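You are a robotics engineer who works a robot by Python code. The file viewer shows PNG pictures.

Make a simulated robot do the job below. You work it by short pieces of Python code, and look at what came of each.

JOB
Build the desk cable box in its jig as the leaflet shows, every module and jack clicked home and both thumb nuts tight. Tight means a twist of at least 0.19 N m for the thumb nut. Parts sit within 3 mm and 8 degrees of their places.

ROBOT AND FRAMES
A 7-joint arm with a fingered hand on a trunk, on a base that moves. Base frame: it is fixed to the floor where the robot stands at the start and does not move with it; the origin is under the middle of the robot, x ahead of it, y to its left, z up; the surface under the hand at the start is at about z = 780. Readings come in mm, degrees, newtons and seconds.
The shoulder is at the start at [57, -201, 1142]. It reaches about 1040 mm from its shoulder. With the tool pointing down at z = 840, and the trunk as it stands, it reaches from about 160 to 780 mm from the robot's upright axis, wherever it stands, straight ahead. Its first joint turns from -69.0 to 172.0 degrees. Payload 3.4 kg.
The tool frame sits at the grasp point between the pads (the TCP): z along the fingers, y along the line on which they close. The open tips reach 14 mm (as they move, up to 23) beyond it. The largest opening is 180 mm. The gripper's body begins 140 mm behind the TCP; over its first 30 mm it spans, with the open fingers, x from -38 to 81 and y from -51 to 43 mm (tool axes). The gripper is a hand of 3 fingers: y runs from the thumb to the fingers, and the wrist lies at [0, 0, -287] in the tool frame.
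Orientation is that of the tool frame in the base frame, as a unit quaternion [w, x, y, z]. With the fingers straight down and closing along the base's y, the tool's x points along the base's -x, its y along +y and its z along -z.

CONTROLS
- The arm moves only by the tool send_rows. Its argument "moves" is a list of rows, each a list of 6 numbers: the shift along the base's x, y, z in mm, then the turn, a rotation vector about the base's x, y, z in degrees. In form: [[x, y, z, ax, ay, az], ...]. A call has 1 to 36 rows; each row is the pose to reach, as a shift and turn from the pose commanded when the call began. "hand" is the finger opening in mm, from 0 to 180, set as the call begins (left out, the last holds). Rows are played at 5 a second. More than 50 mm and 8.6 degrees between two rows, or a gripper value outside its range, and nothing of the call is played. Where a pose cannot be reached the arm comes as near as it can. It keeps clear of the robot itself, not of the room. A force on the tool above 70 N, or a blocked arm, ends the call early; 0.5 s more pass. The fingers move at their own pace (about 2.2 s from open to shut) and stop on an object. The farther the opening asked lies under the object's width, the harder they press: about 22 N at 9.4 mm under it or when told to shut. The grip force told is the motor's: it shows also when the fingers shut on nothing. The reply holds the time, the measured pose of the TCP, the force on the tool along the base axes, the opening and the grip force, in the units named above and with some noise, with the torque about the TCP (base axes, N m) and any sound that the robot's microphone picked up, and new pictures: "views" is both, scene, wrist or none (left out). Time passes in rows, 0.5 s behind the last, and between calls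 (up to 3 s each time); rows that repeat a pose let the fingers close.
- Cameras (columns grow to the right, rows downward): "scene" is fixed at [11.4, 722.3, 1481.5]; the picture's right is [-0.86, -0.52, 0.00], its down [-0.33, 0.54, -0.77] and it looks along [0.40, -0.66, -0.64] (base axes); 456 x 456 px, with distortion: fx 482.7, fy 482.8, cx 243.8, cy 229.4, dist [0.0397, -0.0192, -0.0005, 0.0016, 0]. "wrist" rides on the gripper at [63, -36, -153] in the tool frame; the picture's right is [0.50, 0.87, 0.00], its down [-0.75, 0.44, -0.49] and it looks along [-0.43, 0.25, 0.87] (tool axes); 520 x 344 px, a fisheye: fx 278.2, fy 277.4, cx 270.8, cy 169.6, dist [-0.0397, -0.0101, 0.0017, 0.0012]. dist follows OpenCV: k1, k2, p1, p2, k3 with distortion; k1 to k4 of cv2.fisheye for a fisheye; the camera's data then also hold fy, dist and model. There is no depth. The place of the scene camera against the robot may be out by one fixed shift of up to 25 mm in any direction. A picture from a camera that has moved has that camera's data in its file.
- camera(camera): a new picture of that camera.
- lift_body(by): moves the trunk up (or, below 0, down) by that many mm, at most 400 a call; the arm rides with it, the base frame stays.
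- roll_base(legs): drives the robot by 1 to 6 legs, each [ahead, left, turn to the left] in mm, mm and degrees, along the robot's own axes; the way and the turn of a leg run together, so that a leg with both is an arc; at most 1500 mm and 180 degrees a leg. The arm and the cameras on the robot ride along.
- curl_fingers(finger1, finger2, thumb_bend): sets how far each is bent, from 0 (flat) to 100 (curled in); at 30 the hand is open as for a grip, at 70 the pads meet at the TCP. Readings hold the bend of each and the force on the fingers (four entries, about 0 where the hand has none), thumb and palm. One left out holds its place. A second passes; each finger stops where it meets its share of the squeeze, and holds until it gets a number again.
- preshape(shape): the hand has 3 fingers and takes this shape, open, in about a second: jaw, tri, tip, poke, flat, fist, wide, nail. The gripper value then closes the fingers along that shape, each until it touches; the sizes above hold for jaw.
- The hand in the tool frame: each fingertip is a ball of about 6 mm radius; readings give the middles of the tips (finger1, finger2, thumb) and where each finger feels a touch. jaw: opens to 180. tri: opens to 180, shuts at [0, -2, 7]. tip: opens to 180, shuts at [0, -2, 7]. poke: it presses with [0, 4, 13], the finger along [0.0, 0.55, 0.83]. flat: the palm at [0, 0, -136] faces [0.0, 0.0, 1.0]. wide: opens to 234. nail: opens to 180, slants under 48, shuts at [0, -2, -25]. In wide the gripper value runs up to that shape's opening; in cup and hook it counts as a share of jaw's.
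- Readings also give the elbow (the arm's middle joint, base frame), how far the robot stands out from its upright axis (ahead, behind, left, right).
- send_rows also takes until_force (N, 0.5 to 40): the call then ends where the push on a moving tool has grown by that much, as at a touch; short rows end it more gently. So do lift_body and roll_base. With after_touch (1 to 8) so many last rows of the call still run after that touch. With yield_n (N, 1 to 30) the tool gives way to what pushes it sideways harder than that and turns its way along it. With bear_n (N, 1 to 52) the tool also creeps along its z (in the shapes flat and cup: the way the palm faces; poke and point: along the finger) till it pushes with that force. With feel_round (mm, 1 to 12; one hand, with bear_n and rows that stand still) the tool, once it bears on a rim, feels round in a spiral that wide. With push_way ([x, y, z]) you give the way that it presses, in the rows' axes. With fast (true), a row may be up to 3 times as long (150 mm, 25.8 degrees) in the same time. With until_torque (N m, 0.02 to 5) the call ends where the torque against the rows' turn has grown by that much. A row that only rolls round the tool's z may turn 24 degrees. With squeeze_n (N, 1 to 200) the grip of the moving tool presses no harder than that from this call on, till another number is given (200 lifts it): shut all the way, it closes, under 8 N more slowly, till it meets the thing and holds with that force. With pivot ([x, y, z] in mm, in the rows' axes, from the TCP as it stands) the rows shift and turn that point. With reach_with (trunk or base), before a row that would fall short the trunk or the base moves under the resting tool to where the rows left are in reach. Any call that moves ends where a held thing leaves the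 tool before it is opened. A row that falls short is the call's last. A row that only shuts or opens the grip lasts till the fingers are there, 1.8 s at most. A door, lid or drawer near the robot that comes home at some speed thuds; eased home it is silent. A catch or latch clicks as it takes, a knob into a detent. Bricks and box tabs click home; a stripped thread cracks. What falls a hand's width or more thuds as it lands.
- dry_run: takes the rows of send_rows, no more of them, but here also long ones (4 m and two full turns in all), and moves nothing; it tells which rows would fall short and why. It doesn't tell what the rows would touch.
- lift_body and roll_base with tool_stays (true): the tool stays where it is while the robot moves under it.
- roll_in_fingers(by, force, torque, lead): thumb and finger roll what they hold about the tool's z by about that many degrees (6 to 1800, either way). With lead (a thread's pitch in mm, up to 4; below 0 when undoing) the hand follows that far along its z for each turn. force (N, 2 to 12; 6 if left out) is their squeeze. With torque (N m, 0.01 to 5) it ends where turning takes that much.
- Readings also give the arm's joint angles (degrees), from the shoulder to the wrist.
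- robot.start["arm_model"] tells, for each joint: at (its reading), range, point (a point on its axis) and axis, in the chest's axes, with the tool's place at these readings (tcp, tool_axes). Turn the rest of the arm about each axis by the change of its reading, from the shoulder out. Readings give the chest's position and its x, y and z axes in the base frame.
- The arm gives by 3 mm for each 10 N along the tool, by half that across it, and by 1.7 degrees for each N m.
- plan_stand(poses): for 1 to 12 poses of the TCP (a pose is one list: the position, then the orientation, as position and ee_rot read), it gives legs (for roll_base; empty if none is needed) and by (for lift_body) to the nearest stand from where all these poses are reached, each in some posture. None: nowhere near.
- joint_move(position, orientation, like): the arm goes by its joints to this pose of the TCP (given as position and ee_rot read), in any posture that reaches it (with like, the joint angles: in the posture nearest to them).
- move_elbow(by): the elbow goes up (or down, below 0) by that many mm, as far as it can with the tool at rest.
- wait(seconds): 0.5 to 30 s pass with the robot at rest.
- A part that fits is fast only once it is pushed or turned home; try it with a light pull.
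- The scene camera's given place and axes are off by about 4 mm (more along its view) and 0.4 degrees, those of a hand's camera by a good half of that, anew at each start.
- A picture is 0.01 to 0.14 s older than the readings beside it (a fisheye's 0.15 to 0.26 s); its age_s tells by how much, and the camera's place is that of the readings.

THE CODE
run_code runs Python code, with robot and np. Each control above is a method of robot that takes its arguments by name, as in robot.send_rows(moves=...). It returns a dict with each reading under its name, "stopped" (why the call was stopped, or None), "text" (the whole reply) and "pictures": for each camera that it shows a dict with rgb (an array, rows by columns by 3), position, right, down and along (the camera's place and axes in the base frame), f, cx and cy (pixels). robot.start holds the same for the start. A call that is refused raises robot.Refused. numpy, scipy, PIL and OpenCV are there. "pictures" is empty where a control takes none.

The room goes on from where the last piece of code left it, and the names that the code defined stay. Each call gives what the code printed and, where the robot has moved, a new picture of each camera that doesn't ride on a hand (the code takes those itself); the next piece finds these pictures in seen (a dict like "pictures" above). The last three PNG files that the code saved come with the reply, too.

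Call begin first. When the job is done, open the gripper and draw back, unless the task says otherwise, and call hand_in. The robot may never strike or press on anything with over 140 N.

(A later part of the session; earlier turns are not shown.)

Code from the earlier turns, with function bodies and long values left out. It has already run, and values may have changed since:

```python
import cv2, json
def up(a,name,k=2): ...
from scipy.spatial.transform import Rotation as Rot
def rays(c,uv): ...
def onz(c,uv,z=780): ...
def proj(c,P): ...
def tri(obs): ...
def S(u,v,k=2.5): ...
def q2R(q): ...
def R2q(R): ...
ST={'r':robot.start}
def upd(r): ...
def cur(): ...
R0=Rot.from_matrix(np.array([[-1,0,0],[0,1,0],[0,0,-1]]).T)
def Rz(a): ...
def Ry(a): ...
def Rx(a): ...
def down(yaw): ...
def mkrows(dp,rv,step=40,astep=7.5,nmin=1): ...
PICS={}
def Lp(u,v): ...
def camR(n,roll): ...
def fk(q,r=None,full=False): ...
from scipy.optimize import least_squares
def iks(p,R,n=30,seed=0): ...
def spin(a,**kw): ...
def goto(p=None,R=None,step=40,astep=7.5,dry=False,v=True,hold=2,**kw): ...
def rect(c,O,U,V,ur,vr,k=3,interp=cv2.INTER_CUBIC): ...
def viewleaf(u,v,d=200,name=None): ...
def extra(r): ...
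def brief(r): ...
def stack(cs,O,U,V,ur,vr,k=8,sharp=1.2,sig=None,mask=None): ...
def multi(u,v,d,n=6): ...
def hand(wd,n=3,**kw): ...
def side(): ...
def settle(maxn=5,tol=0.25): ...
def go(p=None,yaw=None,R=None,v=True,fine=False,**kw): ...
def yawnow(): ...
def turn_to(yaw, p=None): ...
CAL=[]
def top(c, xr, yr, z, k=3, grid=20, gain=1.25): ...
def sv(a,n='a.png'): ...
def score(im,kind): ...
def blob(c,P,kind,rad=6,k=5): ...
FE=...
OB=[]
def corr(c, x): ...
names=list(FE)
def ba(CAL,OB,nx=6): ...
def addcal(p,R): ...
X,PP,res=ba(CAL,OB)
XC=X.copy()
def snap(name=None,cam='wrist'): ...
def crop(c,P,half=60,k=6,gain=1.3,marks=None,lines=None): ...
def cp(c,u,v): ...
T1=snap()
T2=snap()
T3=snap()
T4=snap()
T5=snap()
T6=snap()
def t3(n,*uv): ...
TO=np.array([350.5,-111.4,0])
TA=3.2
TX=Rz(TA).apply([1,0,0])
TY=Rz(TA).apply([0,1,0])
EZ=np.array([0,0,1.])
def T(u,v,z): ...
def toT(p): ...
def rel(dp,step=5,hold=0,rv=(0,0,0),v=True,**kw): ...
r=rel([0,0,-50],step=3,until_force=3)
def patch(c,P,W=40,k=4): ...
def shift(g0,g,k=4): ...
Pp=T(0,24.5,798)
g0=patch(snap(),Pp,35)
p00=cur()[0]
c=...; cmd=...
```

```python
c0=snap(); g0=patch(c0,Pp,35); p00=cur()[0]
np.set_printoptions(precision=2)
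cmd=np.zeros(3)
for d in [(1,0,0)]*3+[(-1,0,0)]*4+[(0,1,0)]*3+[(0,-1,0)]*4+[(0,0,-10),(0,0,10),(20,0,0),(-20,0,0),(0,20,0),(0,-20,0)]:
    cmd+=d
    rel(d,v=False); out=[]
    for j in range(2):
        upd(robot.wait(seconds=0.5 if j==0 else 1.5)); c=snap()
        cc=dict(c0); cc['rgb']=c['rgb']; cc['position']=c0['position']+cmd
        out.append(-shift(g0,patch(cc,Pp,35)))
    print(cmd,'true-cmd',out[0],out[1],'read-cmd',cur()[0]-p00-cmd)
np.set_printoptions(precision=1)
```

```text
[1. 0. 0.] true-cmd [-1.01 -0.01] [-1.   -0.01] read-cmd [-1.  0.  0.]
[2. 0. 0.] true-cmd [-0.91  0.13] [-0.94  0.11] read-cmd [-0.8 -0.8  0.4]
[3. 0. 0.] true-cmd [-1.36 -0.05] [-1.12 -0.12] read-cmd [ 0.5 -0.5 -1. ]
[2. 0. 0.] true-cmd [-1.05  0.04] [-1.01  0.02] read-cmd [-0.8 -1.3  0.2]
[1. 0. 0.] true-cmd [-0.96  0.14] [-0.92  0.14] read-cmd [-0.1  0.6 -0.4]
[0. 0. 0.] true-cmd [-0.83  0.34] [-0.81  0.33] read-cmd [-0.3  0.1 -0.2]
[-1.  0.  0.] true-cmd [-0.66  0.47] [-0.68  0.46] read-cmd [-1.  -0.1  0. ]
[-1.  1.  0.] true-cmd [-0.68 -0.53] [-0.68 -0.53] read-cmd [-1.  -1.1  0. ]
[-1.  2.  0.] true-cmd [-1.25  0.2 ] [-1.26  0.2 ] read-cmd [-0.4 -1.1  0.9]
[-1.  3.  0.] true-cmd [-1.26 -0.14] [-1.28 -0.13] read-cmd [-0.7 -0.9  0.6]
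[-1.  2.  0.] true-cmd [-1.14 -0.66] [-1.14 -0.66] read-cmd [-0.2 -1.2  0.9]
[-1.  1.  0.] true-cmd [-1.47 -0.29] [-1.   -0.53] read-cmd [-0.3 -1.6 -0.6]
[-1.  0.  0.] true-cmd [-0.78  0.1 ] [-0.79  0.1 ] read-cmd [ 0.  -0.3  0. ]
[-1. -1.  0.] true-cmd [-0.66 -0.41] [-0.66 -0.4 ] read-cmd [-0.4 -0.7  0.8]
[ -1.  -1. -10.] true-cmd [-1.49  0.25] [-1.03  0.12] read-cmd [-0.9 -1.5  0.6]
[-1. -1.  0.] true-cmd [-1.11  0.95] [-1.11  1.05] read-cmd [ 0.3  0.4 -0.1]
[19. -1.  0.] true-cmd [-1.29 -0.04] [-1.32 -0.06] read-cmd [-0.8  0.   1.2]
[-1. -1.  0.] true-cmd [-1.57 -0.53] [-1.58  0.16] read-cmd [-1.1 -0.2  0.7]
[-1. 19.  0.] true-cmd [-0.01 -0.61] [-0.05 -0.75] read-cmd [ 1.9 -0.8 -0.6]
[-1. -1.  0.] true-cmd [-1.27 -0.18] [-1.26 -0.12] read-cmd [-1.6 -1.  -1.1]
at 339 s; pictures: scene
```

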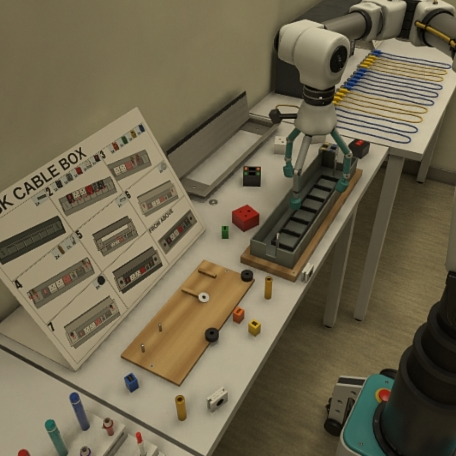

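```python
# nominal camera mount from the stored pictures
Ms=[];Ps=[]
for c in CAL:
    p,R=c['tcp']; Ps.append(R.inv().apply(c['position']-p))
    Ms.append(R.inv()*Rot.from_matrix(np.stack([c['right'],c['down'],c['along']],1)))
MP=np.mean(Ps,0); MR=Rot.concatenate(Ms).mean(); print(np.round(MP,2),np.round(np.std(Ps,0),2))
E={'p':cur()[0],'R':cur()[1],'P':np.eye(3)*1.0,'rv':0.04,'fresh':False}
def est(): return E['p'].copy(),E['R']
def eobs():
    if not E['fresh']: return
    r=ST['r']
    F=np.array(r.get('mean force',r['force']))
    if np.linalg.norm(F)>3.0: return
    p,R=cur(); d=p-E['p']
    if np.linalg.norm(d)>5: print('estimator off',d); E['P']=np.eye(3)*25
    K=E['P']@np.linalg.inv(E['P']+np.eye(3)*0.8); E['p']=E['p']+K@d; E['P']=(np.eye(3)-K)@E['P']
    dv=(R*E['R'].inv()).as_rotvec(degrees=True)
    if np.linalg.norm(dv)>1.5: print('estimator rot off',dv); E['rv']=4
    k=E['rv']/(E['rv']+0.04); E['R']=Rot.from_rotvec(dv*k,degrees=True)*E['R']; E['rv']*=1-k
    E['fresh']=False
def ereset():
    E['p'],E['R']=cur(); E['P']=np.eye(3)*9; E['rv']=0.5; E['fresh']=True
def send(rows,**kw):
    rows=[list(map(float,x)) for x in rows]
    r=upd(robot.send_rows(moves=rows,**kw)); last=np.array(rows[-1]); dist=np.linalg.norm(last[:3]); ang=np.linalg.norm(last[3:])
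    soft=any(k in kw for k in ('yield_n','feel_round','reach_with','after_touch','pivot'))
    if 'out of reach' in r['text'] or soft: ereset()
    elif 'bear_n' in kw:
        if r['stopped']: ereset()
        else:
            E['p']=E['p']+last[:3]; E['R']=Rot.from_rotvec(last[3:],degrees=True)*E['R']
            u=np.array(kw.get('push_way',E['R'].apply([0,0,1])),float);u/=np.linalg.norm(u)
            E['p']+=u*((cur()[0]-E['p'])@u); E['P']=E['P']+np.outer(u,u)*25; E['fresh']=True
    elif r['stopped']:
        if 'as far along as the tool got' in r['text'] and ang<1.0 and dist>0:
            u=last[:3]/dist; t=(cur()[0]-E['p'])@u; E['p']=E['p']+u*t; E['R']=Rot.from_rotvec(last[3:]*t/dist,degrees=True)*E['R']; E['P']=E['P']+np.outer(u,u)*9; E['fresh']=True
        else: ereset()
    else:
        E['p']=E['p']+last[:3]; E['R']=Rot.from_rotvec(last[3:],degrees=True)*E['R']
        E['P']=E['P']+np.eye(3)*((0.0007*dist)**2+(0.001*ang)**2); E['rv']+=(0.0001*dist)**2+(0.0002*ang)**2
        if dist>0.9 or ang>0.3: E['fresh']=True
    return r
def show(r=None):
    r=r or ST['r']; e=(E['R']*R0.inv()).as_euler('ZYX',degrees=True)
    x=' | '.join(l for l in extra(r).split(' | ') if not l.startswith('joints allow'))
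    x=x.replace('the force on the tool changed by as much as was asked; the commanded pose now lies on the row\'s line, as far along as the tool got','FORCE')
    print(f"t={r['time_s']} est={E['p']} rd={cur()[0]} T={toT(E['p'])} ypr={e} F={np.array(r['force'])} M={r['torque']} w={r['gripper_width']} g={r['grasp_force']} ff={r['finger forces']} j7={r['joint angles'][6]} {x}")
def wait(t=0.8):
    r=upd(robot.wait(seconds=t)); eobs(); return r
def odd(r): return r['stopped'] or any(not l.startswith(('joints allow','mean force','touch')) for l in extra(r).split(' | ') if l)
def go(p=None,yaw=None,R=None,step=35,astep=7.5,v=True,wt=0.8,dry=False,**kw):
    if yaw is not None: R=down(yaw)
    p0,Rc=est()
    dp=np.zeros(3) if p is None else np.array(p,float)-p0
    rv=np.zeros(3) if R is None else (R*Rc.inv()).as_rotvec(degrees=True)
    rows=mkrows(dp,rv,step,astep)
    if dry: print(robot.dry_run(moves=rows)['text']); return
    if len(rows)>36: rows=mkrows(dp,rv,1e9,1e9,36)
    r=send(rows,**kw)
    if odd(r): print('!!',end=' '); show(r)
    if wt: wait(wt)
    if v: show()
    return r
def rel(dp,rv=(0,0,0),step=5,astep=5,v=True,wt=0.5,hold=0,**kw):
    rows=mkrows(np.array(dp,float),np.array(rv,float),step,astep)
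    if len(rows)+hold>36: rows=mkrows(np.array(dp,float),np.array(rv,float),1e9,1e9,36-hold)
    rows+=[rows[-1]]*hold
    r=send(rows,**kw)
    if odd(r): print('!!',end=' '); show(r)
    if wt: wait(wt)
    if v: show()
    return r
def hand(wd,n=2,v=False,**kw):
    r=send([[0]*6]*n,hand=wd,**kw)
    if v or odd(r): show(r)
    return r
def turn_to(yaw,astep=15,j7_pred=0):
    j7=ST['r']['joint angles'][6]+j7_pred; y0=(E['R']*R0.inv()).as_euler('ZYX',degrees=True)[0]
    d=(yaw-y0+180)%360-180
    cands=[x for x in (d-360,d,d+360) if abs(j7-x)<166]
    d=min(cands,key=abs) if cands else d
    while abs(d)>1e-6:
        e=float(np.clip(d,-160,160)); d-=e
        n=int(np.ceil(abs(e)/astep))
        r=send([[0,0,0,0,0,e*(i+1)/n] for i in range(n)])
        if odd(r): print('!!',end=' '); show(r)
    wait()
def rawcam(c,p,R):
    d=dict(c); d['position']=p+R.apply(MP); B=(R*MR).as_matrix(); d['right'],d['down'],d['along']=B.T; d['pose']=(p,R); return d
def snap(name=None,cam='wrist',raw=False,userd=False):
    c=robot.camera(camera=cam)['pictures'][cam]
    if cam=='wrist':
        p,R=est(); pr,Rr=cur()
        a=1.0 if userd else 0.2
        p=p+a*(pr-p); R=Rot.from_rotvec(a*(Rr*R.inv()).as_rotvec())*R
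        c=rawcam(c,p,R)
        if not raw: c=corr(c,XC)
    if name: PICS[name]=c
    return c
go([400,-150,920],183.2); hand(180)
CAL2=[];OB2=[]
def addcal(p,R):
    go(p,R=R,v=False,wt=1.5); print(cur()[0]-E['p'],(cur()[1]*E['R'].inv()).as_rotvec(degrees=True)); c=snap(raw=True); CAL2.append(c); i=len(CAL2)-1
    for n,P in zip(names,PP):
        uv=blob(corr(c,X),P,FE[n][1],rad=5)
        if uv is not None: OB2.append((i,n,uv))
for yw in (183,240,290):
    turn_to(yw)
    for p in ([450,-30,885],[480,-150,890],[460,-330,885],[430,-400,900]): addcal(p,down(yw))
    go([450,-150,930],v=False)
for yw in (120,60,10):
    turn_to(yw)
    for p in ([430,-50,890],[460,-350,885],[430,-400,900]): addcal(p,down(yw))
    go([450,-150,930],v=False)
turn_to(150)
addcal([470,-380,920],Ry(25)*down(150));addcal([440,-380,920],Ry(-25)*down(150));addcal([440,-330,920],Rx(-22)*down(150));addcal([470,-400,920],Rx(22)*down(150));addcal([470,-400,890],down(150))
X2,PP2,res=ba(CAL2,OB2)
for n,p in zip(names,PP2): print(n,p,sum(o[1]==n for o in OB2))
for i in range(len(CAL2)):
    m=[j for j,o in enumerate(OB2) if o[0]==i]
    if m: print(i,len(m),np.round(np.median(res[m],0),2).tolist(),np.round(np.abs(res[m]).max(),2))
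X7,PP7,_=ba(CAL2,OB2,7)
```

```text
[  62.8  -36.2 -154.3] [1.1 0.8 1.1]
t=341.0 est=[ 400.2 -149.9  920.7] rd=[ 400.4 -149.9  921.2] T=[ 47.5 -41.3 920.7] ypr=[-176.8    0.1    0.1] F=[ 0.2 -0.8 -0.1] M=[0.0, 0.02, -0.01] w=119.5 g=0.1 ff=[0.0, 0.0, 0.0, 0.0, 0.0, 0.1] j7=-33.7 mean force: [-0.05, 0.19, 0.23]
[-0.3  0.3 -0.7] [ 0.  -0.1  0.1]
[1.7 0.1 1.2] [ 0.  -0.1  0.2]
[ 0.9 -2.2  0.9] [ 0.  -0.1  0.2]
[ 0.7  1.8 -1.4] [ 0.  -0.1  0.2]
[ 0.2 -0.3  1.4] [0.3 0.1 0. ]
[ 0.3 -0.7 -1.2] [-0.1 -0.1 -0.1]
[ 1.  -2.2 -0.2] [-0.1 -0.1 -0.1]
[1.1 0.5 0.9] [-0.1 -0.1 -0.1]
[0.4 1.9 1. ] [0.1 0.  0.2]
[-1.4  1.6  0. ] [ 0.1 -0.2  0.1]
[-2.3 -1.1 -0.1] [-0.5 -0.  -0.9]
!! t=388.6 est=[ 457.4 -331.4  884.9] rd=[ 457.4 -331.4  884.9] T=[  94.5 -225.6  884.9] ypr=[-71.   -0.5  -0.2] F=[-0.3  0.6  0.8] M=[-0.04, 0.0, -0.02] w=180.0 g=0.0 ff=[0.0, 0.0, 0.0, 0.0, 0.0, 0.1] j7=-171.1 out of reach, approached as far as the arm can: row 1 (row 1: joint 7 at its end (1 is at the shoulder); short by 23.0 mm and 1.0 degrees)
[0. 0. 0.] [0. 0. 0.]
[-0.6  0.8  0.5] [ 0.1  0.2 -0. ]
[-0.6 -0.1 -0.3] [-0.   0.1 -0. ]
[ 0.3  1.4 -0.6] [-0.   0.1 -0. ]
[ 1.5 -0.7  0.7] [ 0.   0.1 -0.2]
[ 1.7 -1.3  0.2] [ 0.   0.1 -0.2]
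[ 1.4 -0.3 -0.5] [ 0.   0.1 -0.2]
[ 0.3 -1.4 -2. ] [-0.   0.1 -0. ]
[1.2 1.9 0.8] [-0.   0.1 -0. ]
[-0.6 -0.8 -0.5] [-0.   0.1 -0. ]
[0.1 2.4 1.1] [ 0.2 -0.1  0.1]
[-0.2 -0.8  0.3] [ 0.1 -0.2 -0. ]
[ 0.5  0.9 -0.3] [ 0.  -0.1  0. ]
[ 0.2  0.9 -0.2] [-0. -0. -0.]
[ 0.2  1.7 -1.4] [0.2 0.2 0.1]
rms0 1.622679557950911
x [-0.08, -0.01, -1.77, -0.28, 0.1, 0.08] rms 0.9092568431616098 med 0.35814189080321057
w1a [ 533.2 -332.1  811.3] 20
w1b [ 548.7 -343.1  811.2] 19
w1c [ 531.2 -351.   811.3] 21
w2a [ 490.5 -439.2  810.7] 19
w2b [ 486.1 -457.9  810.7] 17
w2c [ 472.2 -444.9  810.6] 17
ra [452.6 -13.6 812.3] 10
rb [467.5  -1.5 812.4] 12
rc [449.8   5.2 812.3] 10
gy1 [ 422.2 -357.8  811.3] 21
gy2 [ 425.6 -389.3  811.1] 20
gb1 [ 399.2 -360.5  811.2] 20
gb2 [ 402.6 -392.   810.9] 20
ko1 [ 550.2 -162.8  811.9] 17
ko2 [ 522.7 -178.4  811.9] 14
kg1 [ 538.9 -142.8  811.9] 19
kg2 [ 511.3 -158.5  811.7] 16
0 10 [0.19, -1.06] 1.31
1 9 [-0.09, 0.03] 0.38
2 10 [0.16, 0.62] 0.69
3 7 [-0.21, -0.08] 0.89
4 14 [-0.02, 0.08] 0.45
5 11 [0.04, 0.03] 0.33
6 10 [0.51, 1.75] 2.13
7 9 [0.49, -0.22] 0.94
8 11 [1.34, -0.5] 1.89
9 7 [-0.15, -2.27] 2.74
10 13 [-2.65, -0.56] 3.68
11 13 [0.05, -0.06] 0.61
12 4 [0.14, 1.94] 2.05
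13 11 [0.78, 0.37] 0.88
14 16 [0.3, 0.2] 2.14
15 4 [-0.8, -0.58] 1.44
16 12 [-1.56, -1.34] 1.83
17 15 [-1.13, 0.21] 1.51
18 7 [0.87, -2.04] 2.16
19 14 [-0.01, 1.69] 1.91
20 14 [0.25, -0.72] 1.54
21 13 [-1.23, 0.58] 1.67
22 16 [-0.18, 0.07] 0.56
23 12 [0.08, -0.83] 1.29
24 16 [0.27, -0.16] 0.59
25 14 [-1.01, 0.26] 1.69
rms0 1.6213061513925695
x [-0.07, -0.02, -1.98, -0.28, 0.1, 0.08, 0.06] rms 0.9088228897470936 med 0.3590476620360761
at 459 s; pictures: scene
```

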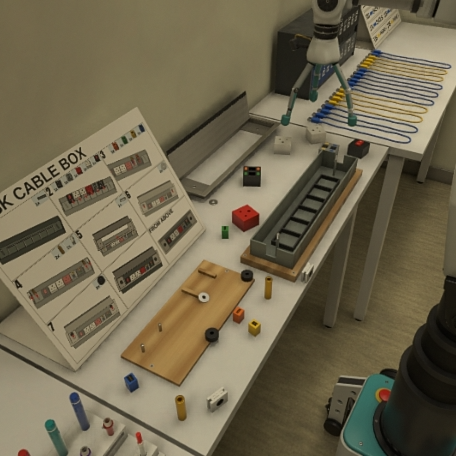

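```python
MP0=MP.copy(); MP=np.array([63,-36.2,-153.3])
CAL2b=[rawcam(c,*c['pose']) for c in CAL2]
ALL=CAL+CAL2b; OBA=OB+[(i+len(CAL),n,uv) for i,n,uv in OB2]
SIG=np.array([0.7]*len(CAL)+[1.0]*len(CAL2))
def perturb(c,d):
    # shift d[:3] and turn d[3:] (deg) about the TCP-ish point 170 mm along the view
    Rr=Rot.from_rotvec(np.radians(d[3:6])); o=c['position']+170*c['along']
    e=dict(c); e['position']=o+Rr.apply(c['position']-o)+d[:3]
    for k in ('right','down','along'): e[k]=Rr.apply(c[k])
    return e
IDX=[([names.index(n) for j,n,uv in OBA if j==i],np.array([uv for j,n,uv in OBA if j==i])) for i in range(len(ALL))]
def f(z):
    x=z[:6];P=z[6:6+51].reshape(-1,3);D=z[57:].reshape(-1,6);out=[]
    for i,c in enumerate(ALL):
        out.append((proj(corr(perturb(c,D[i]),x),P[IDX[i][0]])-IDX[i][1]).ravel()/0.12)
    return np.r_[np.concatenate(out),(D[:,:3]/SIG[:,None]).ravel(),(D[:,3:]/0.12).ravel(),x[:3]/2.5,x[3:]/0.25]
o=least_squares(f,np.r_[X,PP.ravel(),np.zeros(6*len(ALL))],loss='soft_l1',f_scale=2,max_nfev=15)
print(np.round(o.x[:6],2).tolist()); PPJ=o.x[6:57].reshape(-1,3); D=o.x[57:].reshape(-1,6)
for n,p in zip(names,PPJ): print(n,p)
print('rms px',np.sqrt(np.mean(o.fun[:2*len(OBA)]**2))*0.12)
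print(np.round(D[:14].std(0),2).tolist(),np.round(D[14:].std(0),2).tolist(),np.round(D[:14].mean(0),2).tolist(),np.round(D[14:].mean(0),2).tolist())
cov=np.linalg.inv(o.jac.T@o.jac); print(np.round(np.sqrt(np.diag(cov))[:9],2).tolist())
```

```text
[-0.09, 0.66, -3.92, -0.44, 0.07, 0.12]
w1a [ 533.8 -332.2  813.9]
w1b [ 549.3 -343.4  814. ]
w1c [ 531.9 -351.2  814. ]
w2a [ 491.3 -438.9  813.8]
w2b [ 486.9 -457.5  813.9]
w2c [ 473.1 -444.4  813.9]
ra [453.3 -13.4 814. ]
rb [468.1  -1.5 813.9]
rc [450.4   5.3 814. ]
gy1 [ 423.1 -357.7  814. ]
gy2 [ 426.7 -389.1  814.1]
gb1 [ 400.3 -360.4  814. ]
gb2 [ 403.9 -391.7  814. ]
ko1 [ 551.  -163.   814.1]
ko2 [ 523.6 -178.5  814.1]
kg1 [ 539.6 -143.   814. ]
kg2 [ 512.2 -158.6  814. ]
rms px 0.15005623533232754
[0.24, 0.48, 0.22, 0.14, 0.18, 0.05] [0.42, 0.51, 0.33, 0.25, 0.35, 0.2] [-0.04, -0.06, -0.16, -0.06, 0.06, 0.05] [0.26, 0.11, 0.15, -0.06, -0.25, -0.03]
[0.21, 0.41, 0.68, 0.03, 0.04, 0.05, 0.21, 0.2, 0.74]
at 459 s; pictures: none, as the robot has not moved
```

```python
XJ=o.x[:6].copy(); XOLD=XC.copy(); XC=XJ
from scipy.ndimage import map_coordinates, gaussian_filter
def snap(name=None,cam='wrist'):
    c=robot.camera(camera=cam)['pictures'][cam]
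    if cam=='wrist':
        R=Rot.from_matrix(np.stack([c['right'],c['down'],c['along']],1))*MR.inv()
        pose=(c['position']-R.apply(MP),R)
        c=corr(c,XC); c['pose']=pose
    if name: PICS[name]=c
    return c
def tealmask(c):
    if 'tm' not in c:
        f=cv2.GaussianBlur(c['rgb'].astype(np.float32),(0,0),0.8)
        m=(f[...,1]>f[...,0]*1.35+2)&(f[...,2]>f[...,0]*1.12)&(f[...,1]>f[...,2])&(f[...,2]>f[...,1]*0.65)
        c['tm']=cv2.dilate(m.astype(np.uint8),np.ones((5,5),np.uint8))
    return c['tm']
def edge_obs(c,P,Tn,pol,rng=3.0,thr=4.0,chan=None):
    # P points (n,3), Tn tangents (n,3), pol: 3D direction toward the brighter side (or zeros for any)
    uv=proj(c,P); t=proj(c,P+Tn*0.5)-uv; t/=np.linalg.norm(t,axis=1,keepdims=True)+1e-9
    n=np.stack([-t[:,1],t[:,0]],1)
    sg=np.sign(np.sum((proj(c,P+pol*0.5)-uv)*n,1))*(np.linalg.norm(pol,axis=1)>0)
    ss=np.arange(-rng-1,rng+1.01,0.25)
    img=c['rgb'].astype(np.float32)
    chs=[img[...,k] for k in range(3)] if chan is None else [img@np.array(chan,np.float32)]
    prof=[]
    for ch in chs:
        a=0
        for o_ in (-1,0,1):
            q=uv[:,None,:]+ss[None,:,None]*n[:,None,:]+o_*t[:,None,:]
            a=a+map_coordinates(ch,[q[...,1],q[...,0]],order=3,mode='nearest')/3
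        prof.append(a)
    prof=np.array(prof); g=(prof[:,:,4:]-prof[:,:,:-4]); s2=ss[2:-2]
    gm=np.where(sg[:,None]==0,np.sqrt((g**2).mean(0)),g.mean(0)*sg[:,None])
    pk=(gm[:,1:-1]>=gm[:,2:])&(gm[:,1:-1]>=gm[:,:-2])
    wsc=np.where(pk,gm[:,1:-1]*np.exp(-0.5*(s2[1:-1]/(rng*0.9))**2),-1)
    i=wsc.argmax(1)+1; k=np.arange(len(P))
    a,b,d=gm[k,i-1],gm[k,i],gm[k,i+1]; off=s2[i]+0.25*0.5*(a-d)/(a-2*b+d-1e-9)
    ok=(wsc.max(1)>0)&(b>thr)&(uv[:,0]>5)&(uv[:,0]<c['rgb'].shape[1]-5)&(uv[:,1]>5)&(uv[:,1]<c['rgb'].shape[0]-5)
    ui=np.clip(np.round(uv).astype(int),0,[c['rgb'].shape[1]-1,c['rgb'].shape[0]-1])
    ok&=tealmask(c)[ui[:,1],ui[:,0]]==0
    return uv+off[:,None]*n,n,ok
def fit(cs,model,x0,sig,rngs=(4,2.5,1.5,1.5),v=True,thr=4.0,chan=None):
    # model(x,c,ref)->(P,T,pol); the sample set is fixed by ref
    x=np.array(x0,float);x0=x.copy();sig=np.array(sig,float);free=sig>0
    for rg in rngs:
        ref=x.copy(); obs=[edge_obs(c,*model(x,c,ref),rng=rg,thr=thr,chan=chan) for c in cs]
        def f(z):
            y=ref.copy();y[free]=z
            return np.r_[np.concatenate([(np.sum((proj(c,model(y,c,ref)[0])-o_[0])*o_[1],1))[o_[2]] for c,o_ in zip(cs,obs)]),0.5*(z-x0[free])/sig[free]]
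        o=least_squares(f,x[free],loss='cauchy',f_scale=max(0.3,rg/5),x_scale=np.minimum(sig[free],1),diff_step=None); x[free]=o.x
    n=sum(o_[2].sum() for o_ in obs); r=o.fun[:n]
    if v: print('fit',np.round(x,2).tolist(),'n',n,'of',sum(len(o_[2]) for o_ in obs),'inl',int((np.abs(r)<0.6).sum()),'med',np.round(np.median(np.abs(r)),2))
    return x
def seg(a,b,n,pol=(0,0,0),m=0.12):
    a=np.array(a,float);b=np.array(b,float);t=np.linspace(m,1-m,n)[:,None]
    return np.hstack([a+(b-a)*t,np.tile((b-a)/np.linalg.norm(b-a),(n,1)),np.tile(np.array(pol,float),(n,1))])
def place(A,p,R): return R.apply(A[:,:3])+p,R.apply(A[:,3:6]),R.apply(A[:,6:9])
# tray: x,y,yaw,zrim,zrib,zfloor,halfW,halfL,wall,pitch,half pocket, dz
def traysegs(x,cl,pockets=range(6)):
    _,_,_,zr,zb,zf,W,L,wl,pt,h,dz=x; S_=[]
    for i in pockets:
        v=(i-2.5)*pt
        for a,b,nrm in (((-h,v-h),(-h,v+h),(1,0)),((h,v-h),(h,v+h),(-1,0)),((-h,v-h),(h,v-h),(0,1)),((-h,v+h),(h,v+h),(0,-1))):
            mid=np.array([(a[0]+b[0])/2,(a[1]+b[1])/2]); d=cl[:2]-mid
            if d@nrm>0.14*(cl[2]-800) and np.linalg.norm(d)<190:
                S_.append(seg((*a,zb),(*b,zb),6,(0,0,1))); S_.append(seg((*a,zf),(*b,zf),6,(0,0,-1)))
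    for sg in (-1,1):
        if sg*cl[0]<W-12: # inner face seen: rim brighter than the inner wall
            S_.append(seg((sg*(W-wl),-L,zr),(sg*(W-wl),L,zr),30,(sg,0,0),0.02))
        if sg*cl[0]>W+12: S_.append(seg((sg*W,-L,zr),(sg*W,L,zr),30,(-sg,0,0),0.02))
        if sg*cl[0]<W-12: S_.append(seg((sg*W,-L,zr),(sg*W,L,zr),30,(0,0,0),0.02))
        if abs(cl[1]-sg*L)<190:
            for s2 in (-1,1):
                S_.append(seg((s2*12,sg*(L-wl),zr),(s2*W,sg*(L-wl),zr),4,(0,sg,0))); S_.append(seg((s2*12,sg*L,zr),(s2*W,sg*L,zr),4))
    A=np.vstack(S_); A[:,2]+=dz; return A
def traymodel(pockets=range(6)):
    def m(x,c,ref):
        cl=Rz(-ref[2]).apply(c['position']-[ref[0],ref[1],0])
        return place(traysegs(x,cl,pockets),np.array([x[0],x[1],0]),Rz(x[2]))
    return m
TS=[corr(corr(c,-XOLD),XC) for c in (T1,T2,T3,T4,T5,T6)]
TR=fit(TS,traymodel(),[350.5,-111.4,3.2,840,802.5,793.5,48,204.5,2.5,49,22.7,0],[3,3,1,3,3,3,2,2,1,1,1,0])
for c in TS: fit([c],traymodel(),TR,[2,2,0.3,0,0,0,0,0,0,0,0,1],rngs=(2,1.5))
def traylines(x=None,pockets=range(6)):
    x=TR if x is None else x
    _,_,_,zr,zb,zf,W,L,wl,pt,h,dz=x; Ls=[]
    def rc(a,b,v,z): return [(-a,v-b,z),(a,v-b,z),(a,v+b,z),(-a,v+b,z),(-a,v-b,z)]
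    for i in pockets: Ls.append(rc(h,h,(i-2.5)*pt,zb))
    Ls+= [rc(W,L,0,zr),rc(W-wl,L-wl,0,zr)]
    return [Rz(x[2]).apply(np.array(l,float))+[x[0],x[1],dz] for l in Ls]
sv(crop(TS[2],[357,-270,820],100,6,lines=traylines()),'a.png')
```

```text
Traceback (most recent call last):
  File "code38", line 83, in <module>
    TR=fit(TS,traymodel(),[350.5,-111.4,3.2,840,802.5,793.5,48,204.5,2.5,49,22.7,0],[3,3,1,3,3,3,2,2,1,1,1,0])
  File "code38", line 51, in fit
    o=least_squares(f,x[free],loss='cauchy',f_scale=max(0.3,rg/5),x_scale=np.minimum(sig[free],1),diff_step=None); x[free]=o.x
  File "code38", line 50, in f
    return np.r_[np.concatenate([(np.sum((proj(c,model(y,c,ref)[0])-o_[0])*o_[1],1))[o_[2]] for c,o_ in zip(cs,obs)]),0.5*(z-x0[free])/sig[free]]
                                          ~~~~~~~~~~~~~~~~~~~~~~~~~^~~~~~
ValueError: operands could not be broadcast together with shapes (166,2) (154,2)
at 459 s; pictures: none, as the robot has not moved
```

```python
def traysegs(x,cl,pockets=range(6)):
    _,_,_,zr,zb,zf,W,L,wl,pt,h,dz=x; S_=[]
    for i in pockets:
        v=(i-2.5)*pt
        for a,b,nrm in (((-h,v-h),(-h,v+h),(1,0)),((h,v-h),(h,v+h),(-1,0)),((-h,v-h),(h,v-h),(0,1)),((-h,v+h),(h,v+h),(0,-1))):
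            mid=np.array([0,(i-2.5)*49])-22.7*np.array(nrm); d=cl[:2]-mid
            if d@nrm>0.14*(cl[2]-800) and np.linalg.norm(d)<190:
                S_.append(seg((*a,zb),(*b,zb),6,(0,0,1))); S_.append(seg((*a,zf),(*b,zf),6,(0,0,-1)))
    for sg in (-1,1):
        if sg*cl[0]<36:
            S_.append(seg((sg*(W-wl),-L,zr),(sg*(W-wl),L,zr),30,(sg,0,0),0.02))
            S_.append(seg((sg*W,-L,zr),(sg*W,L,zr),30,(0,0,0),0.02))
        if sg*cl[0]>60: S_.append(seg((sg*W,-L,zr),(sg*W,L,zr),30,(-sg,0,0),0.02))
        if abs(cl[1]-sg*204)<190:
            for s2 in (-1,1):
                S_.append(seg((s2*12,sg*(L-wl),zr),(s2*W,sg*(L-wl),zr),4,(0,sg,0))); S_.append(seg((s2*12,sg*L,zr),(s2*W,sg*L,zr),4))
    A=np.vstack(S_); A[:,2]+=dz; return A
TR=fit(TS,traymodel(),[350.5,-111.4,3.2,840,802.5,793.5,48,204.5,2.5,49,22.7,0],[3,3,1,3,3,3,2,2,1,1,1,0])
for c in TS: fit([c],traymodel(),TR,[2,2,0.3,0,0,0,0,0,0,0,0,1],rngs=(2,1.5))
def traylines(x=None,pockets=range(6)):
    x=TR if x is None else x
    _,_,_,zr,zb,zf,W,L,wl,pt,h,dz=x; Ls=[]
    def rc(a,b,v,z): return [(-a,v-b,z),(a,v-b,z),(a,v+b,z),(-a,v+b,z),(-a,v-b,z)]
    for i in pockets: Ls.append(rc(h,h,(i-2.5)*pt,zb))
    Ls+= [rc(W,L,0,zr),rc(W-wl,L-wl,0,zr)]
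    return [Rz(x[2]).apply(np.array(l,float))+[x[0],x[1],dz] for l in Ls]
sv(crop(TS[2],[357,-270,820],100,6,lines=traylines()),'a.png')
```

```text
fit [350.1, -111.17, 3.21, 840.64, 803.9, 793.15, 45.06, 202.13, 0.01, 49.25, 22.67, 0.0] n 687 of 1008 inl 528 med 0.27
fit [349.84, -111.3, 3.28, 840.64, 803.9, 793.15, 45.06, 202.13, 0.01, 49.25, 22.67, -0.24] n 124 of 154 inl 109 med 0.23
fit [350.21, -109.98, 3.38, 840.64, 803.9, 793.15, 45.06, 202.13, 0.01, 49.25, 22.67, 0.92] n 130 of 148 inl 121 med 0.17
fit [350.09, -111.42, 3.15, 840.64, 803.9, 793.15, 45.06, 202.13, 0.01, 49.25, 22.67, -0.19] n 92 of 196 inl 89 med 0.14
fit [349.95, -111.48, 3.3, 840.64, 803.9, 793.15, 45.06, 202.13, 0.01, 49.25, 22.67, -0.14] n 118 of 154 inl 112 med 0.13
fit [351.13, -110.77, 3.29, 840.64, 803.9, 793.15, 45.06, 202.13, 0.01, 49.25, 22.67, 0.03] n 128 of 160 inl 124 med 0.2
fit [350.16, -111.05, 3.24, 840.64, 803.9, 793.15, 45.06, 202.13, 0.01, 49.25, 22.67, -0.12] n 98 of 196 inl 95 med 0.14
at 459 s; pictures: a.png
```

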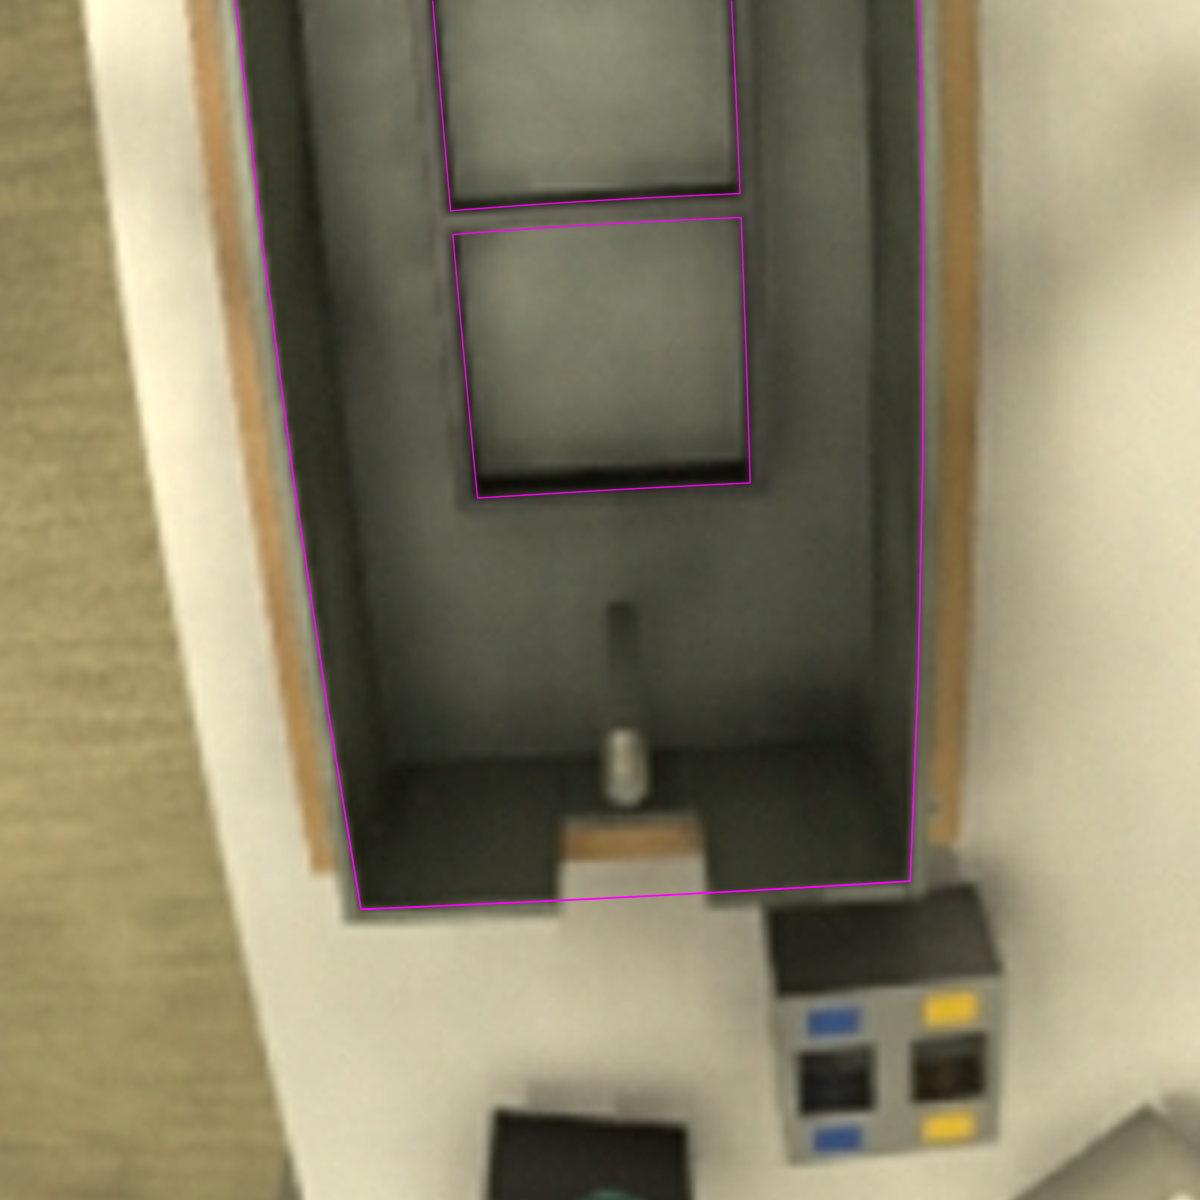

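```python
CALJ=[corr(perturb(c,D[i]),XC) for i,c in enumerate(ALL)]
TR[8]=0
TRb=fit([CALJ[i] for i in (0,1,3,4,5,6,7,14,15,18,19)],traymodel(),TR,[3,3,1,3,3,3,2,2,0,1,1,0],rngs=(2,1.5,1.5))
def boxsegs(a,b,h,cl,n=7,bottom=True):
    # origin at the middle of the top; cl camera in the box's frame
    C=[(a,b),(-a,b),(-a,-b),(a,-b)]; N=[(0,1),(-1,0),(0,-1),(1,0)]; S_=[]
    vis=cl
    for i in range(4):
        p,q=C[i],C[(i+1)%4]
        if vis[i]!=1: S_.append(seg((*p,0),(*q,0),n))
        if vis[i]==2 and bottom: S_.append(seg((*p,-h),(*q,-h),n))
        if bottom and ((vis[i]==2 and vis[i-1]==0) or (vis[i]==0 and vis[i-1]==2)): S_.append(seg((*p,0),(*p,-h),max(3,n-2)))
    return np.vstack(S_)
def boxvis(cl,a,b,h):
    out=[]
    for nrm,d in zip([(0,1),(-1,0),(0,-1),(1,0)],(b,a,b,a)):
        t=(cl[:2]@np.array(nrm)-d)/np.linalg.norm(cl)*h*278/np.linalg.norm(cl)
        out.append(2 if t>3.5 else (1 if t>0 else 0))
    return out
def boxR(x): return Rot.from_euler('ZYX',[x[3],x[4],x[5]],degrees=True)
def boxmodel(bottom=True,n=7):
    # x: top middle xyz, yaw,pitch,roll, a,b,h
    def m(x,c,ref):
        cl=boxR(ref).inv().apply(c['position']-ref[:3])
        return place(boxsegs(x[6],x[7],x[8],boxvis(cl,*ref[6:9]),n,bottom),np.array(x[:3]),boxR(x))
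    return m
def boxlines(x):
    a,b,h=x[6:9]; C=[(a,b),(-a,b),(-a,-b),(a,-b),(a,b)]
    Ls=[[(*p,0) for p in C],[(*p,-h) for p in C]]+[[(*p,0),(*p,-h)] for p in C[:4]]
    return [boxR(x).apply(np.array(l,float))+x[:3] for l in Ls]
F=dict(zip(names,PPJ))
def ang(v): return np.degrees(np.arctan2(v[1],v[0]))
init={}
for k,pre in (('w1','w1'),('w2','w2'),('red','r')):
    m=(F[pre+'b']+F[pre+'c'])/2; d=F[pre+'a']-m; init[k]=(m+d*0.45,ang(d)); print(k,np.linalg.norm(d),np.linalg.norm(F[pre+'b']-F[pre+'c']))
for k,a_,b_ in (('gray','gy','gb'),('black','ko','kg')):
    A_=(F[a_+'1']+F[a_+'2'])/2;B_=(F[b_+'1']+F[b_+'2'])/2; init[k]=((A_+B_)/2,ang(F[a_+'1']-F[a_+'2'])-90); print(k,np.linalg.norm(A_-B_),np.linalg.norm(F[a_+'1']-F[a_+'2']),ang(A_-B_))
init['sw']=(np.array([349.5,-435.5,814]),-97)
MOD={}
for k,(p,a_) in init.items():
    cs=[c for c in CALJ if np.linalg.norm(c['position']-p)<310 and 30<proj(c,p)[0,0]<490 and 30<proj(c,p)[0,1]<314]
    print(k,len(cs),p,a_); MOD[k]=fit(cs,boxmodel(),[*p,a_,0,0,22,22,33],[3,3,2,4,0,0,2,2,3],rngs=(3,2,1.5),thr=6)
```

```text
fit [349.29, -110.78, 3.29, 836.98, 800.62, 789.77, 46.45, 202.15, 0.0, 49.04, 23.72, 0.0] n 1290 of 1716 inl 1054 med 0.24
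w1 16.497952174134625 19.057601569262182
w2 16.488919035555895 19.020215066948218
red 16.48263341772702 18.974361806300166
gray 22.96227059445623 31.539589229194508 6.548887914939186
black 22.988398331452405 31.501613042478866 -60.35862517497069
w1 17 [ 537.5 -340.5  813.9] 114.23566523082194
fit [537.75, -340.92, 814.07, 114.3, 0.0, 0.0, 22.57, 22.57, 31.61] n 626 of 728 inl 586 med 0.13
w2 21 [ 485.1 -445.6  813.9] 46.84122547570005
fit [484.82, -445.88, 813.92, 46.61, 0.0, 0.0, 22.56, 22.6, 31.37] n 801 of 900 inl 745 med 0.14
red 9 [456.6  -5.  814. ] -111.35658280958334
fit [456.81, -4.56, 813.56, -111.24, 0.0, 0.0, 22.48, 22.42, 31.54] n 311 of 333 inl 298 med 0.15
gray 26 [ 413.5 -374.7  814. ] 6.436208861705921
fit [413.49, -374.74, 813.79, 6.52, 0.0, 0.0, 22.38, 22.35, 32.02] n 917 of 1048 inl 861 med 0.17
black 9 [ 531.6 -160.8  814.1] -60.415362584376616
fit [531.6, -160.97, 813.55, -60.45, 0.0, 0.0, 22.26, 22.33, 31.43] n 313 of 385 inl 296 med 0.16
sw 12 [ 349.5 -435.5  814. ] -97
fit [350.44, -434.91, 813.79, -97.35, 0.0, 0.0, 22.12, 21.66, 31.8] n 498 of 553 inl 423 med 0.24
at 459 s; pictures: none, as the robot has not moved
```

```python
go([460,-260,900],150,v=False); hand(54)
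go([460,-260,810],150)
r=rel([0,0,-25],step=1,until_force=2,wt=0.6)
for i in range(3):
    c=snap(); print(c['pose'][0],ST['r']['fingertips'],ST['r'].get('touch'),ST['r'].get('mean force'))
    rel([0,0,-1],v=False)
rel([0,0,60],step=15)
```

```text
t=465.6 est=[ 460. -260.  810.] rd=[ 460.9 -259.6  818.7] T=[ 101.  -154.5  810. ] ypr=[150.   0.   0.] F=[11.6 -1.8 19.9] M=[0.02, 1.32, 0.13] w=52.9 g=0.0 ff=[0.0, 23.8, 0.1, 0.1, 0.0, 0.0] j7=-23.1 mean force: [10.46, -1.74, 20.42] | touch: [-, [-47.9, 28.0, -17.5], -]
!! t=466.7 est=[ 460.  -260.   818.2] rd=[ 465.4 -261.8  818.2] T=[ 101.  -154.5  818.2] ypr=[150.   0.   0.] F=[ 9.5 -1.3  2.3] M=[0.03, 0.36, 0.05] w=54.3 g=0.1 ff=[0.1, 9.6, 0.0, 0.0, 0.1, 0.1] j7=-23.9 touch: [-, [-53.1, 29.7, -17.4], -] | stopped in row 3: FORCE
t=467.3 est=[ 460.  -260.   818.2] rd=[ 465.2 -259.1  818.8] T=[ 101.  -154.5  818.2] ypr=[150.   0.   0.] F=[7.4 0.  2.6] M=[0.03, 0.26, 0.04] w=55.0 g=0.1 ff=[0.0, 7.4, 0.0, 0.1, 0.0, 0.1] j7=-23.6 mean force: [7.99, -1.14, 2.78] | touch: [-, [-51.8, 30.1, -16.7], -]
[ 465.  -259.6  820.2] [[29.5, 17.5, 6.3], [-30.8, 16.8, 7.9], [-0.1, -32.4, 7.1]] [None, [-51.8, 30.1, -16.7], None] [7.99, -1.14, 2.78]
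[ 464.3 -259.3  819.1] [[29.5, 17.5, 6.3], [-29.7, 16.9, 7.5], [-0.1, -32.4, 7.1]] [None, [-51.4, 30.9, -16.7], None] [7.38, -0.5, 3.93]
[ 464.7 -257.3  819.3] [[29.5, 17.5, 6.3], [-29.4, 17.1, 7.5], [-0.1, -32.4, 7.1]] [None, [-51.4, 30.0, -17.7], None] [6.41, -0.36, 5.85]
estimator rot off [0.3 1.9 0.1]
t=472.5 est=[ 460.3 -260.1  876.2] rd=[ 462.8 -261.   876.3] T=[ 101.3 -154.6  876.2] ypr=[150.1  -1.8   0.7] F=[0.9 1.6 0.8] M=[0.03, 0.0, 0.02] w=54.0 g=0.0 ff=[0.0, 0.0, 0.0, 0.0, 0.0, 0.0] j7=-23.4 mean force: [-0.37, 0.3, 0.05]
at 473 s; pictures: scene
```

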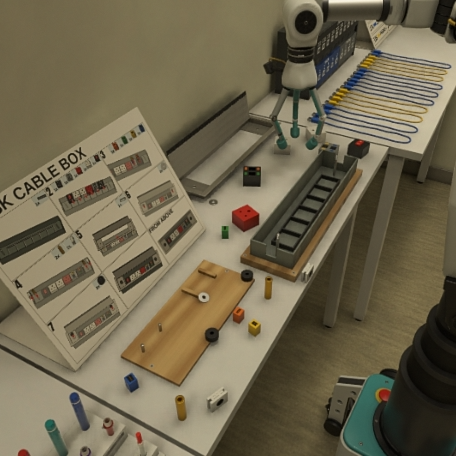

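```python
ereset(); wait(); go([400,-260,905],150,v=False); hand(180); wait()
c=snap(); fit([c],traymodel(),TR,[2,2,0.3,0,0,0,0,0,0,0,0,1],rngs=(2,1.5))
go([490,-250,900],150,v=False); hand(30)
go([490,-250,815],150,until_force=4,step=10)
r=rel([0,0,-28],step=1,until_force=2,wt=0.6)
for i in range(3):
    c=snap(); print(c['pose'][0],ST['r']['fingertips'],ST['r'].get('touch'),ST['r'].get('mean force'))
    rel([0,0,-1],v=False)
rel([0,0,70],step=15)
```

```text
fit [351.09, -109.35, 3.2, 840.64, 803.9, 793.15, 45.06, 202.13, 0.0, 49.25, 22.67, 1.19] n 128 of 166 inl 119 med 0.17
t=487.3 est=[ 490.4 -249.5  815.2] rd=[ 491.6 -247.9  816. ] T=[ 132.  -145.7  815.2] ypr=[149.9  -0.    0. ] F=[-0.3  0.5 -0.4] M=[0.02, -0.01, -0.02] w=29.9 g=0.1 ff=[0.0, 0.0, 0.0, 0.0, 0.0, 0.0] j7=-22.6 mean force: [0.03, -0.24, -0.09]
!! t=492.5 est=[ 490.4 -249.5  795. ] rd=[ 492.1 -248.5  795. ] T=[ 132.  -145.7  795. ] ypr=[149.9  -0.    0. ] F=[-0.4  0.1  0.7] M=[-0.02, 0.03, -0.01] w=29.8 g=0.1 ff=[0.9, 0.1, 0.0, 0.1, 0.0, 0.0] j7=-22.6 touch: [[18.0, 10.7, 14.1], -, -] | stopped in row 23: FORCE
t=493.1 est=[ 490.8 -249.3  794.9] rd=[ 492.2 -248.5  794.9] T=[ 132.3 -145.5  794.9] ypr=[149.9  -0.    0. ] F=[-0.5  0.2  0.8] M=[0.01, -0.01, -0.02] w=30.7 g=0.1 ff=[0.1, 0.3, 0.0, 0.0, 0.4, 0.1] j7=-22.6 mean force: [-0.04, 0.44, 1.21] | touch: [[19.2, 11.7, 14.1], [-18.7, 9.8, 13.9], [0.3, -23.4, 14.1]]
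[ 492.2 -247.8  794.3] [[18.7, 11.4, 7.6], [-17.8, 10.7, 7.3], [0.2, -20.9, 6.8]] [[19.2, 11.7, 14.1], [-18.7, 9.8, 13.9], [0.3, -23.4, 14.1]] [-0.04, 0.44, 1.21]
[ 490.8 -249.2  794.6] [[18.6, 10.6, 6.8], [-17.5, 10.3, 7.1], [0.4, -22.3, 6.6]] [[18.0, 11.1, 14.9], [-18.1, 11.0, 14.1], None] [0.51, -0.26, 3.19]
[ 491.2 -249.   795.6] [[18.9, 10.9, 6.9], [-17.5, 10.3, 7.1], [0.4, -22.3, 6.6]] [[17.8, 10.8, 13.7], [-18.4, 9.4, 14.3], None] [1.11, -0.14, 4.86]
t=498.2 est=[ 491.1 -249.5  861.9] rd=[ 492.7 -250.5  861.9] T=[ 132.7 -145.7  861.9] ypr=[149.9  -0.    0. ] F=[0.8 0.2 1. ] M=[-0.02, -0.01, -0.03] w=30.3 g=0.1 ff=[0.1, 0.1, 0.0, 0.1, 0.0, 0.0] j7=-22.9 mean force: [-0.04, -0.05, -0.18]
at 498 s; pictures: scene
```

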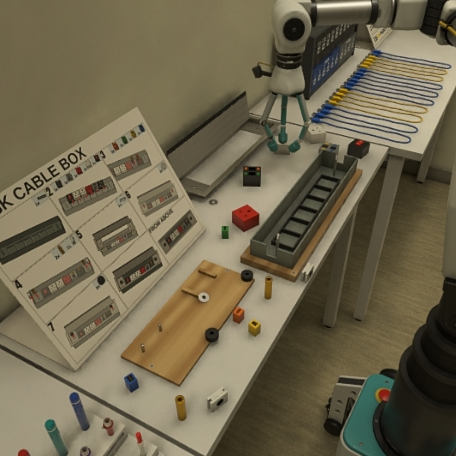

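```python
go([500,-200,930],150,v=False); hand(180)
turn_to(-10); go([540,-120,925],-10,v=False); F1=snap()
go([550,-340,925],-10,v=False); F2=snap()
turn_to(150); go([580,-340,935],150,v=False); F3=snap()
go([570,-130,935],150,v=False); F4=snap()
sv(np.vstack([np.hstack([F1['rgb'],F2['rgb']]),np.hstack([F3['rgb'],F4['rgb']])]),'c.png')
sv(crop(F1,[610,-70,800],100,6),'a.png'); sv(crop(F4,[610,-70,800],100,6),'b.png')
```

```text
at 519 s; pictures: scene, c.png, a.png, b.png
```

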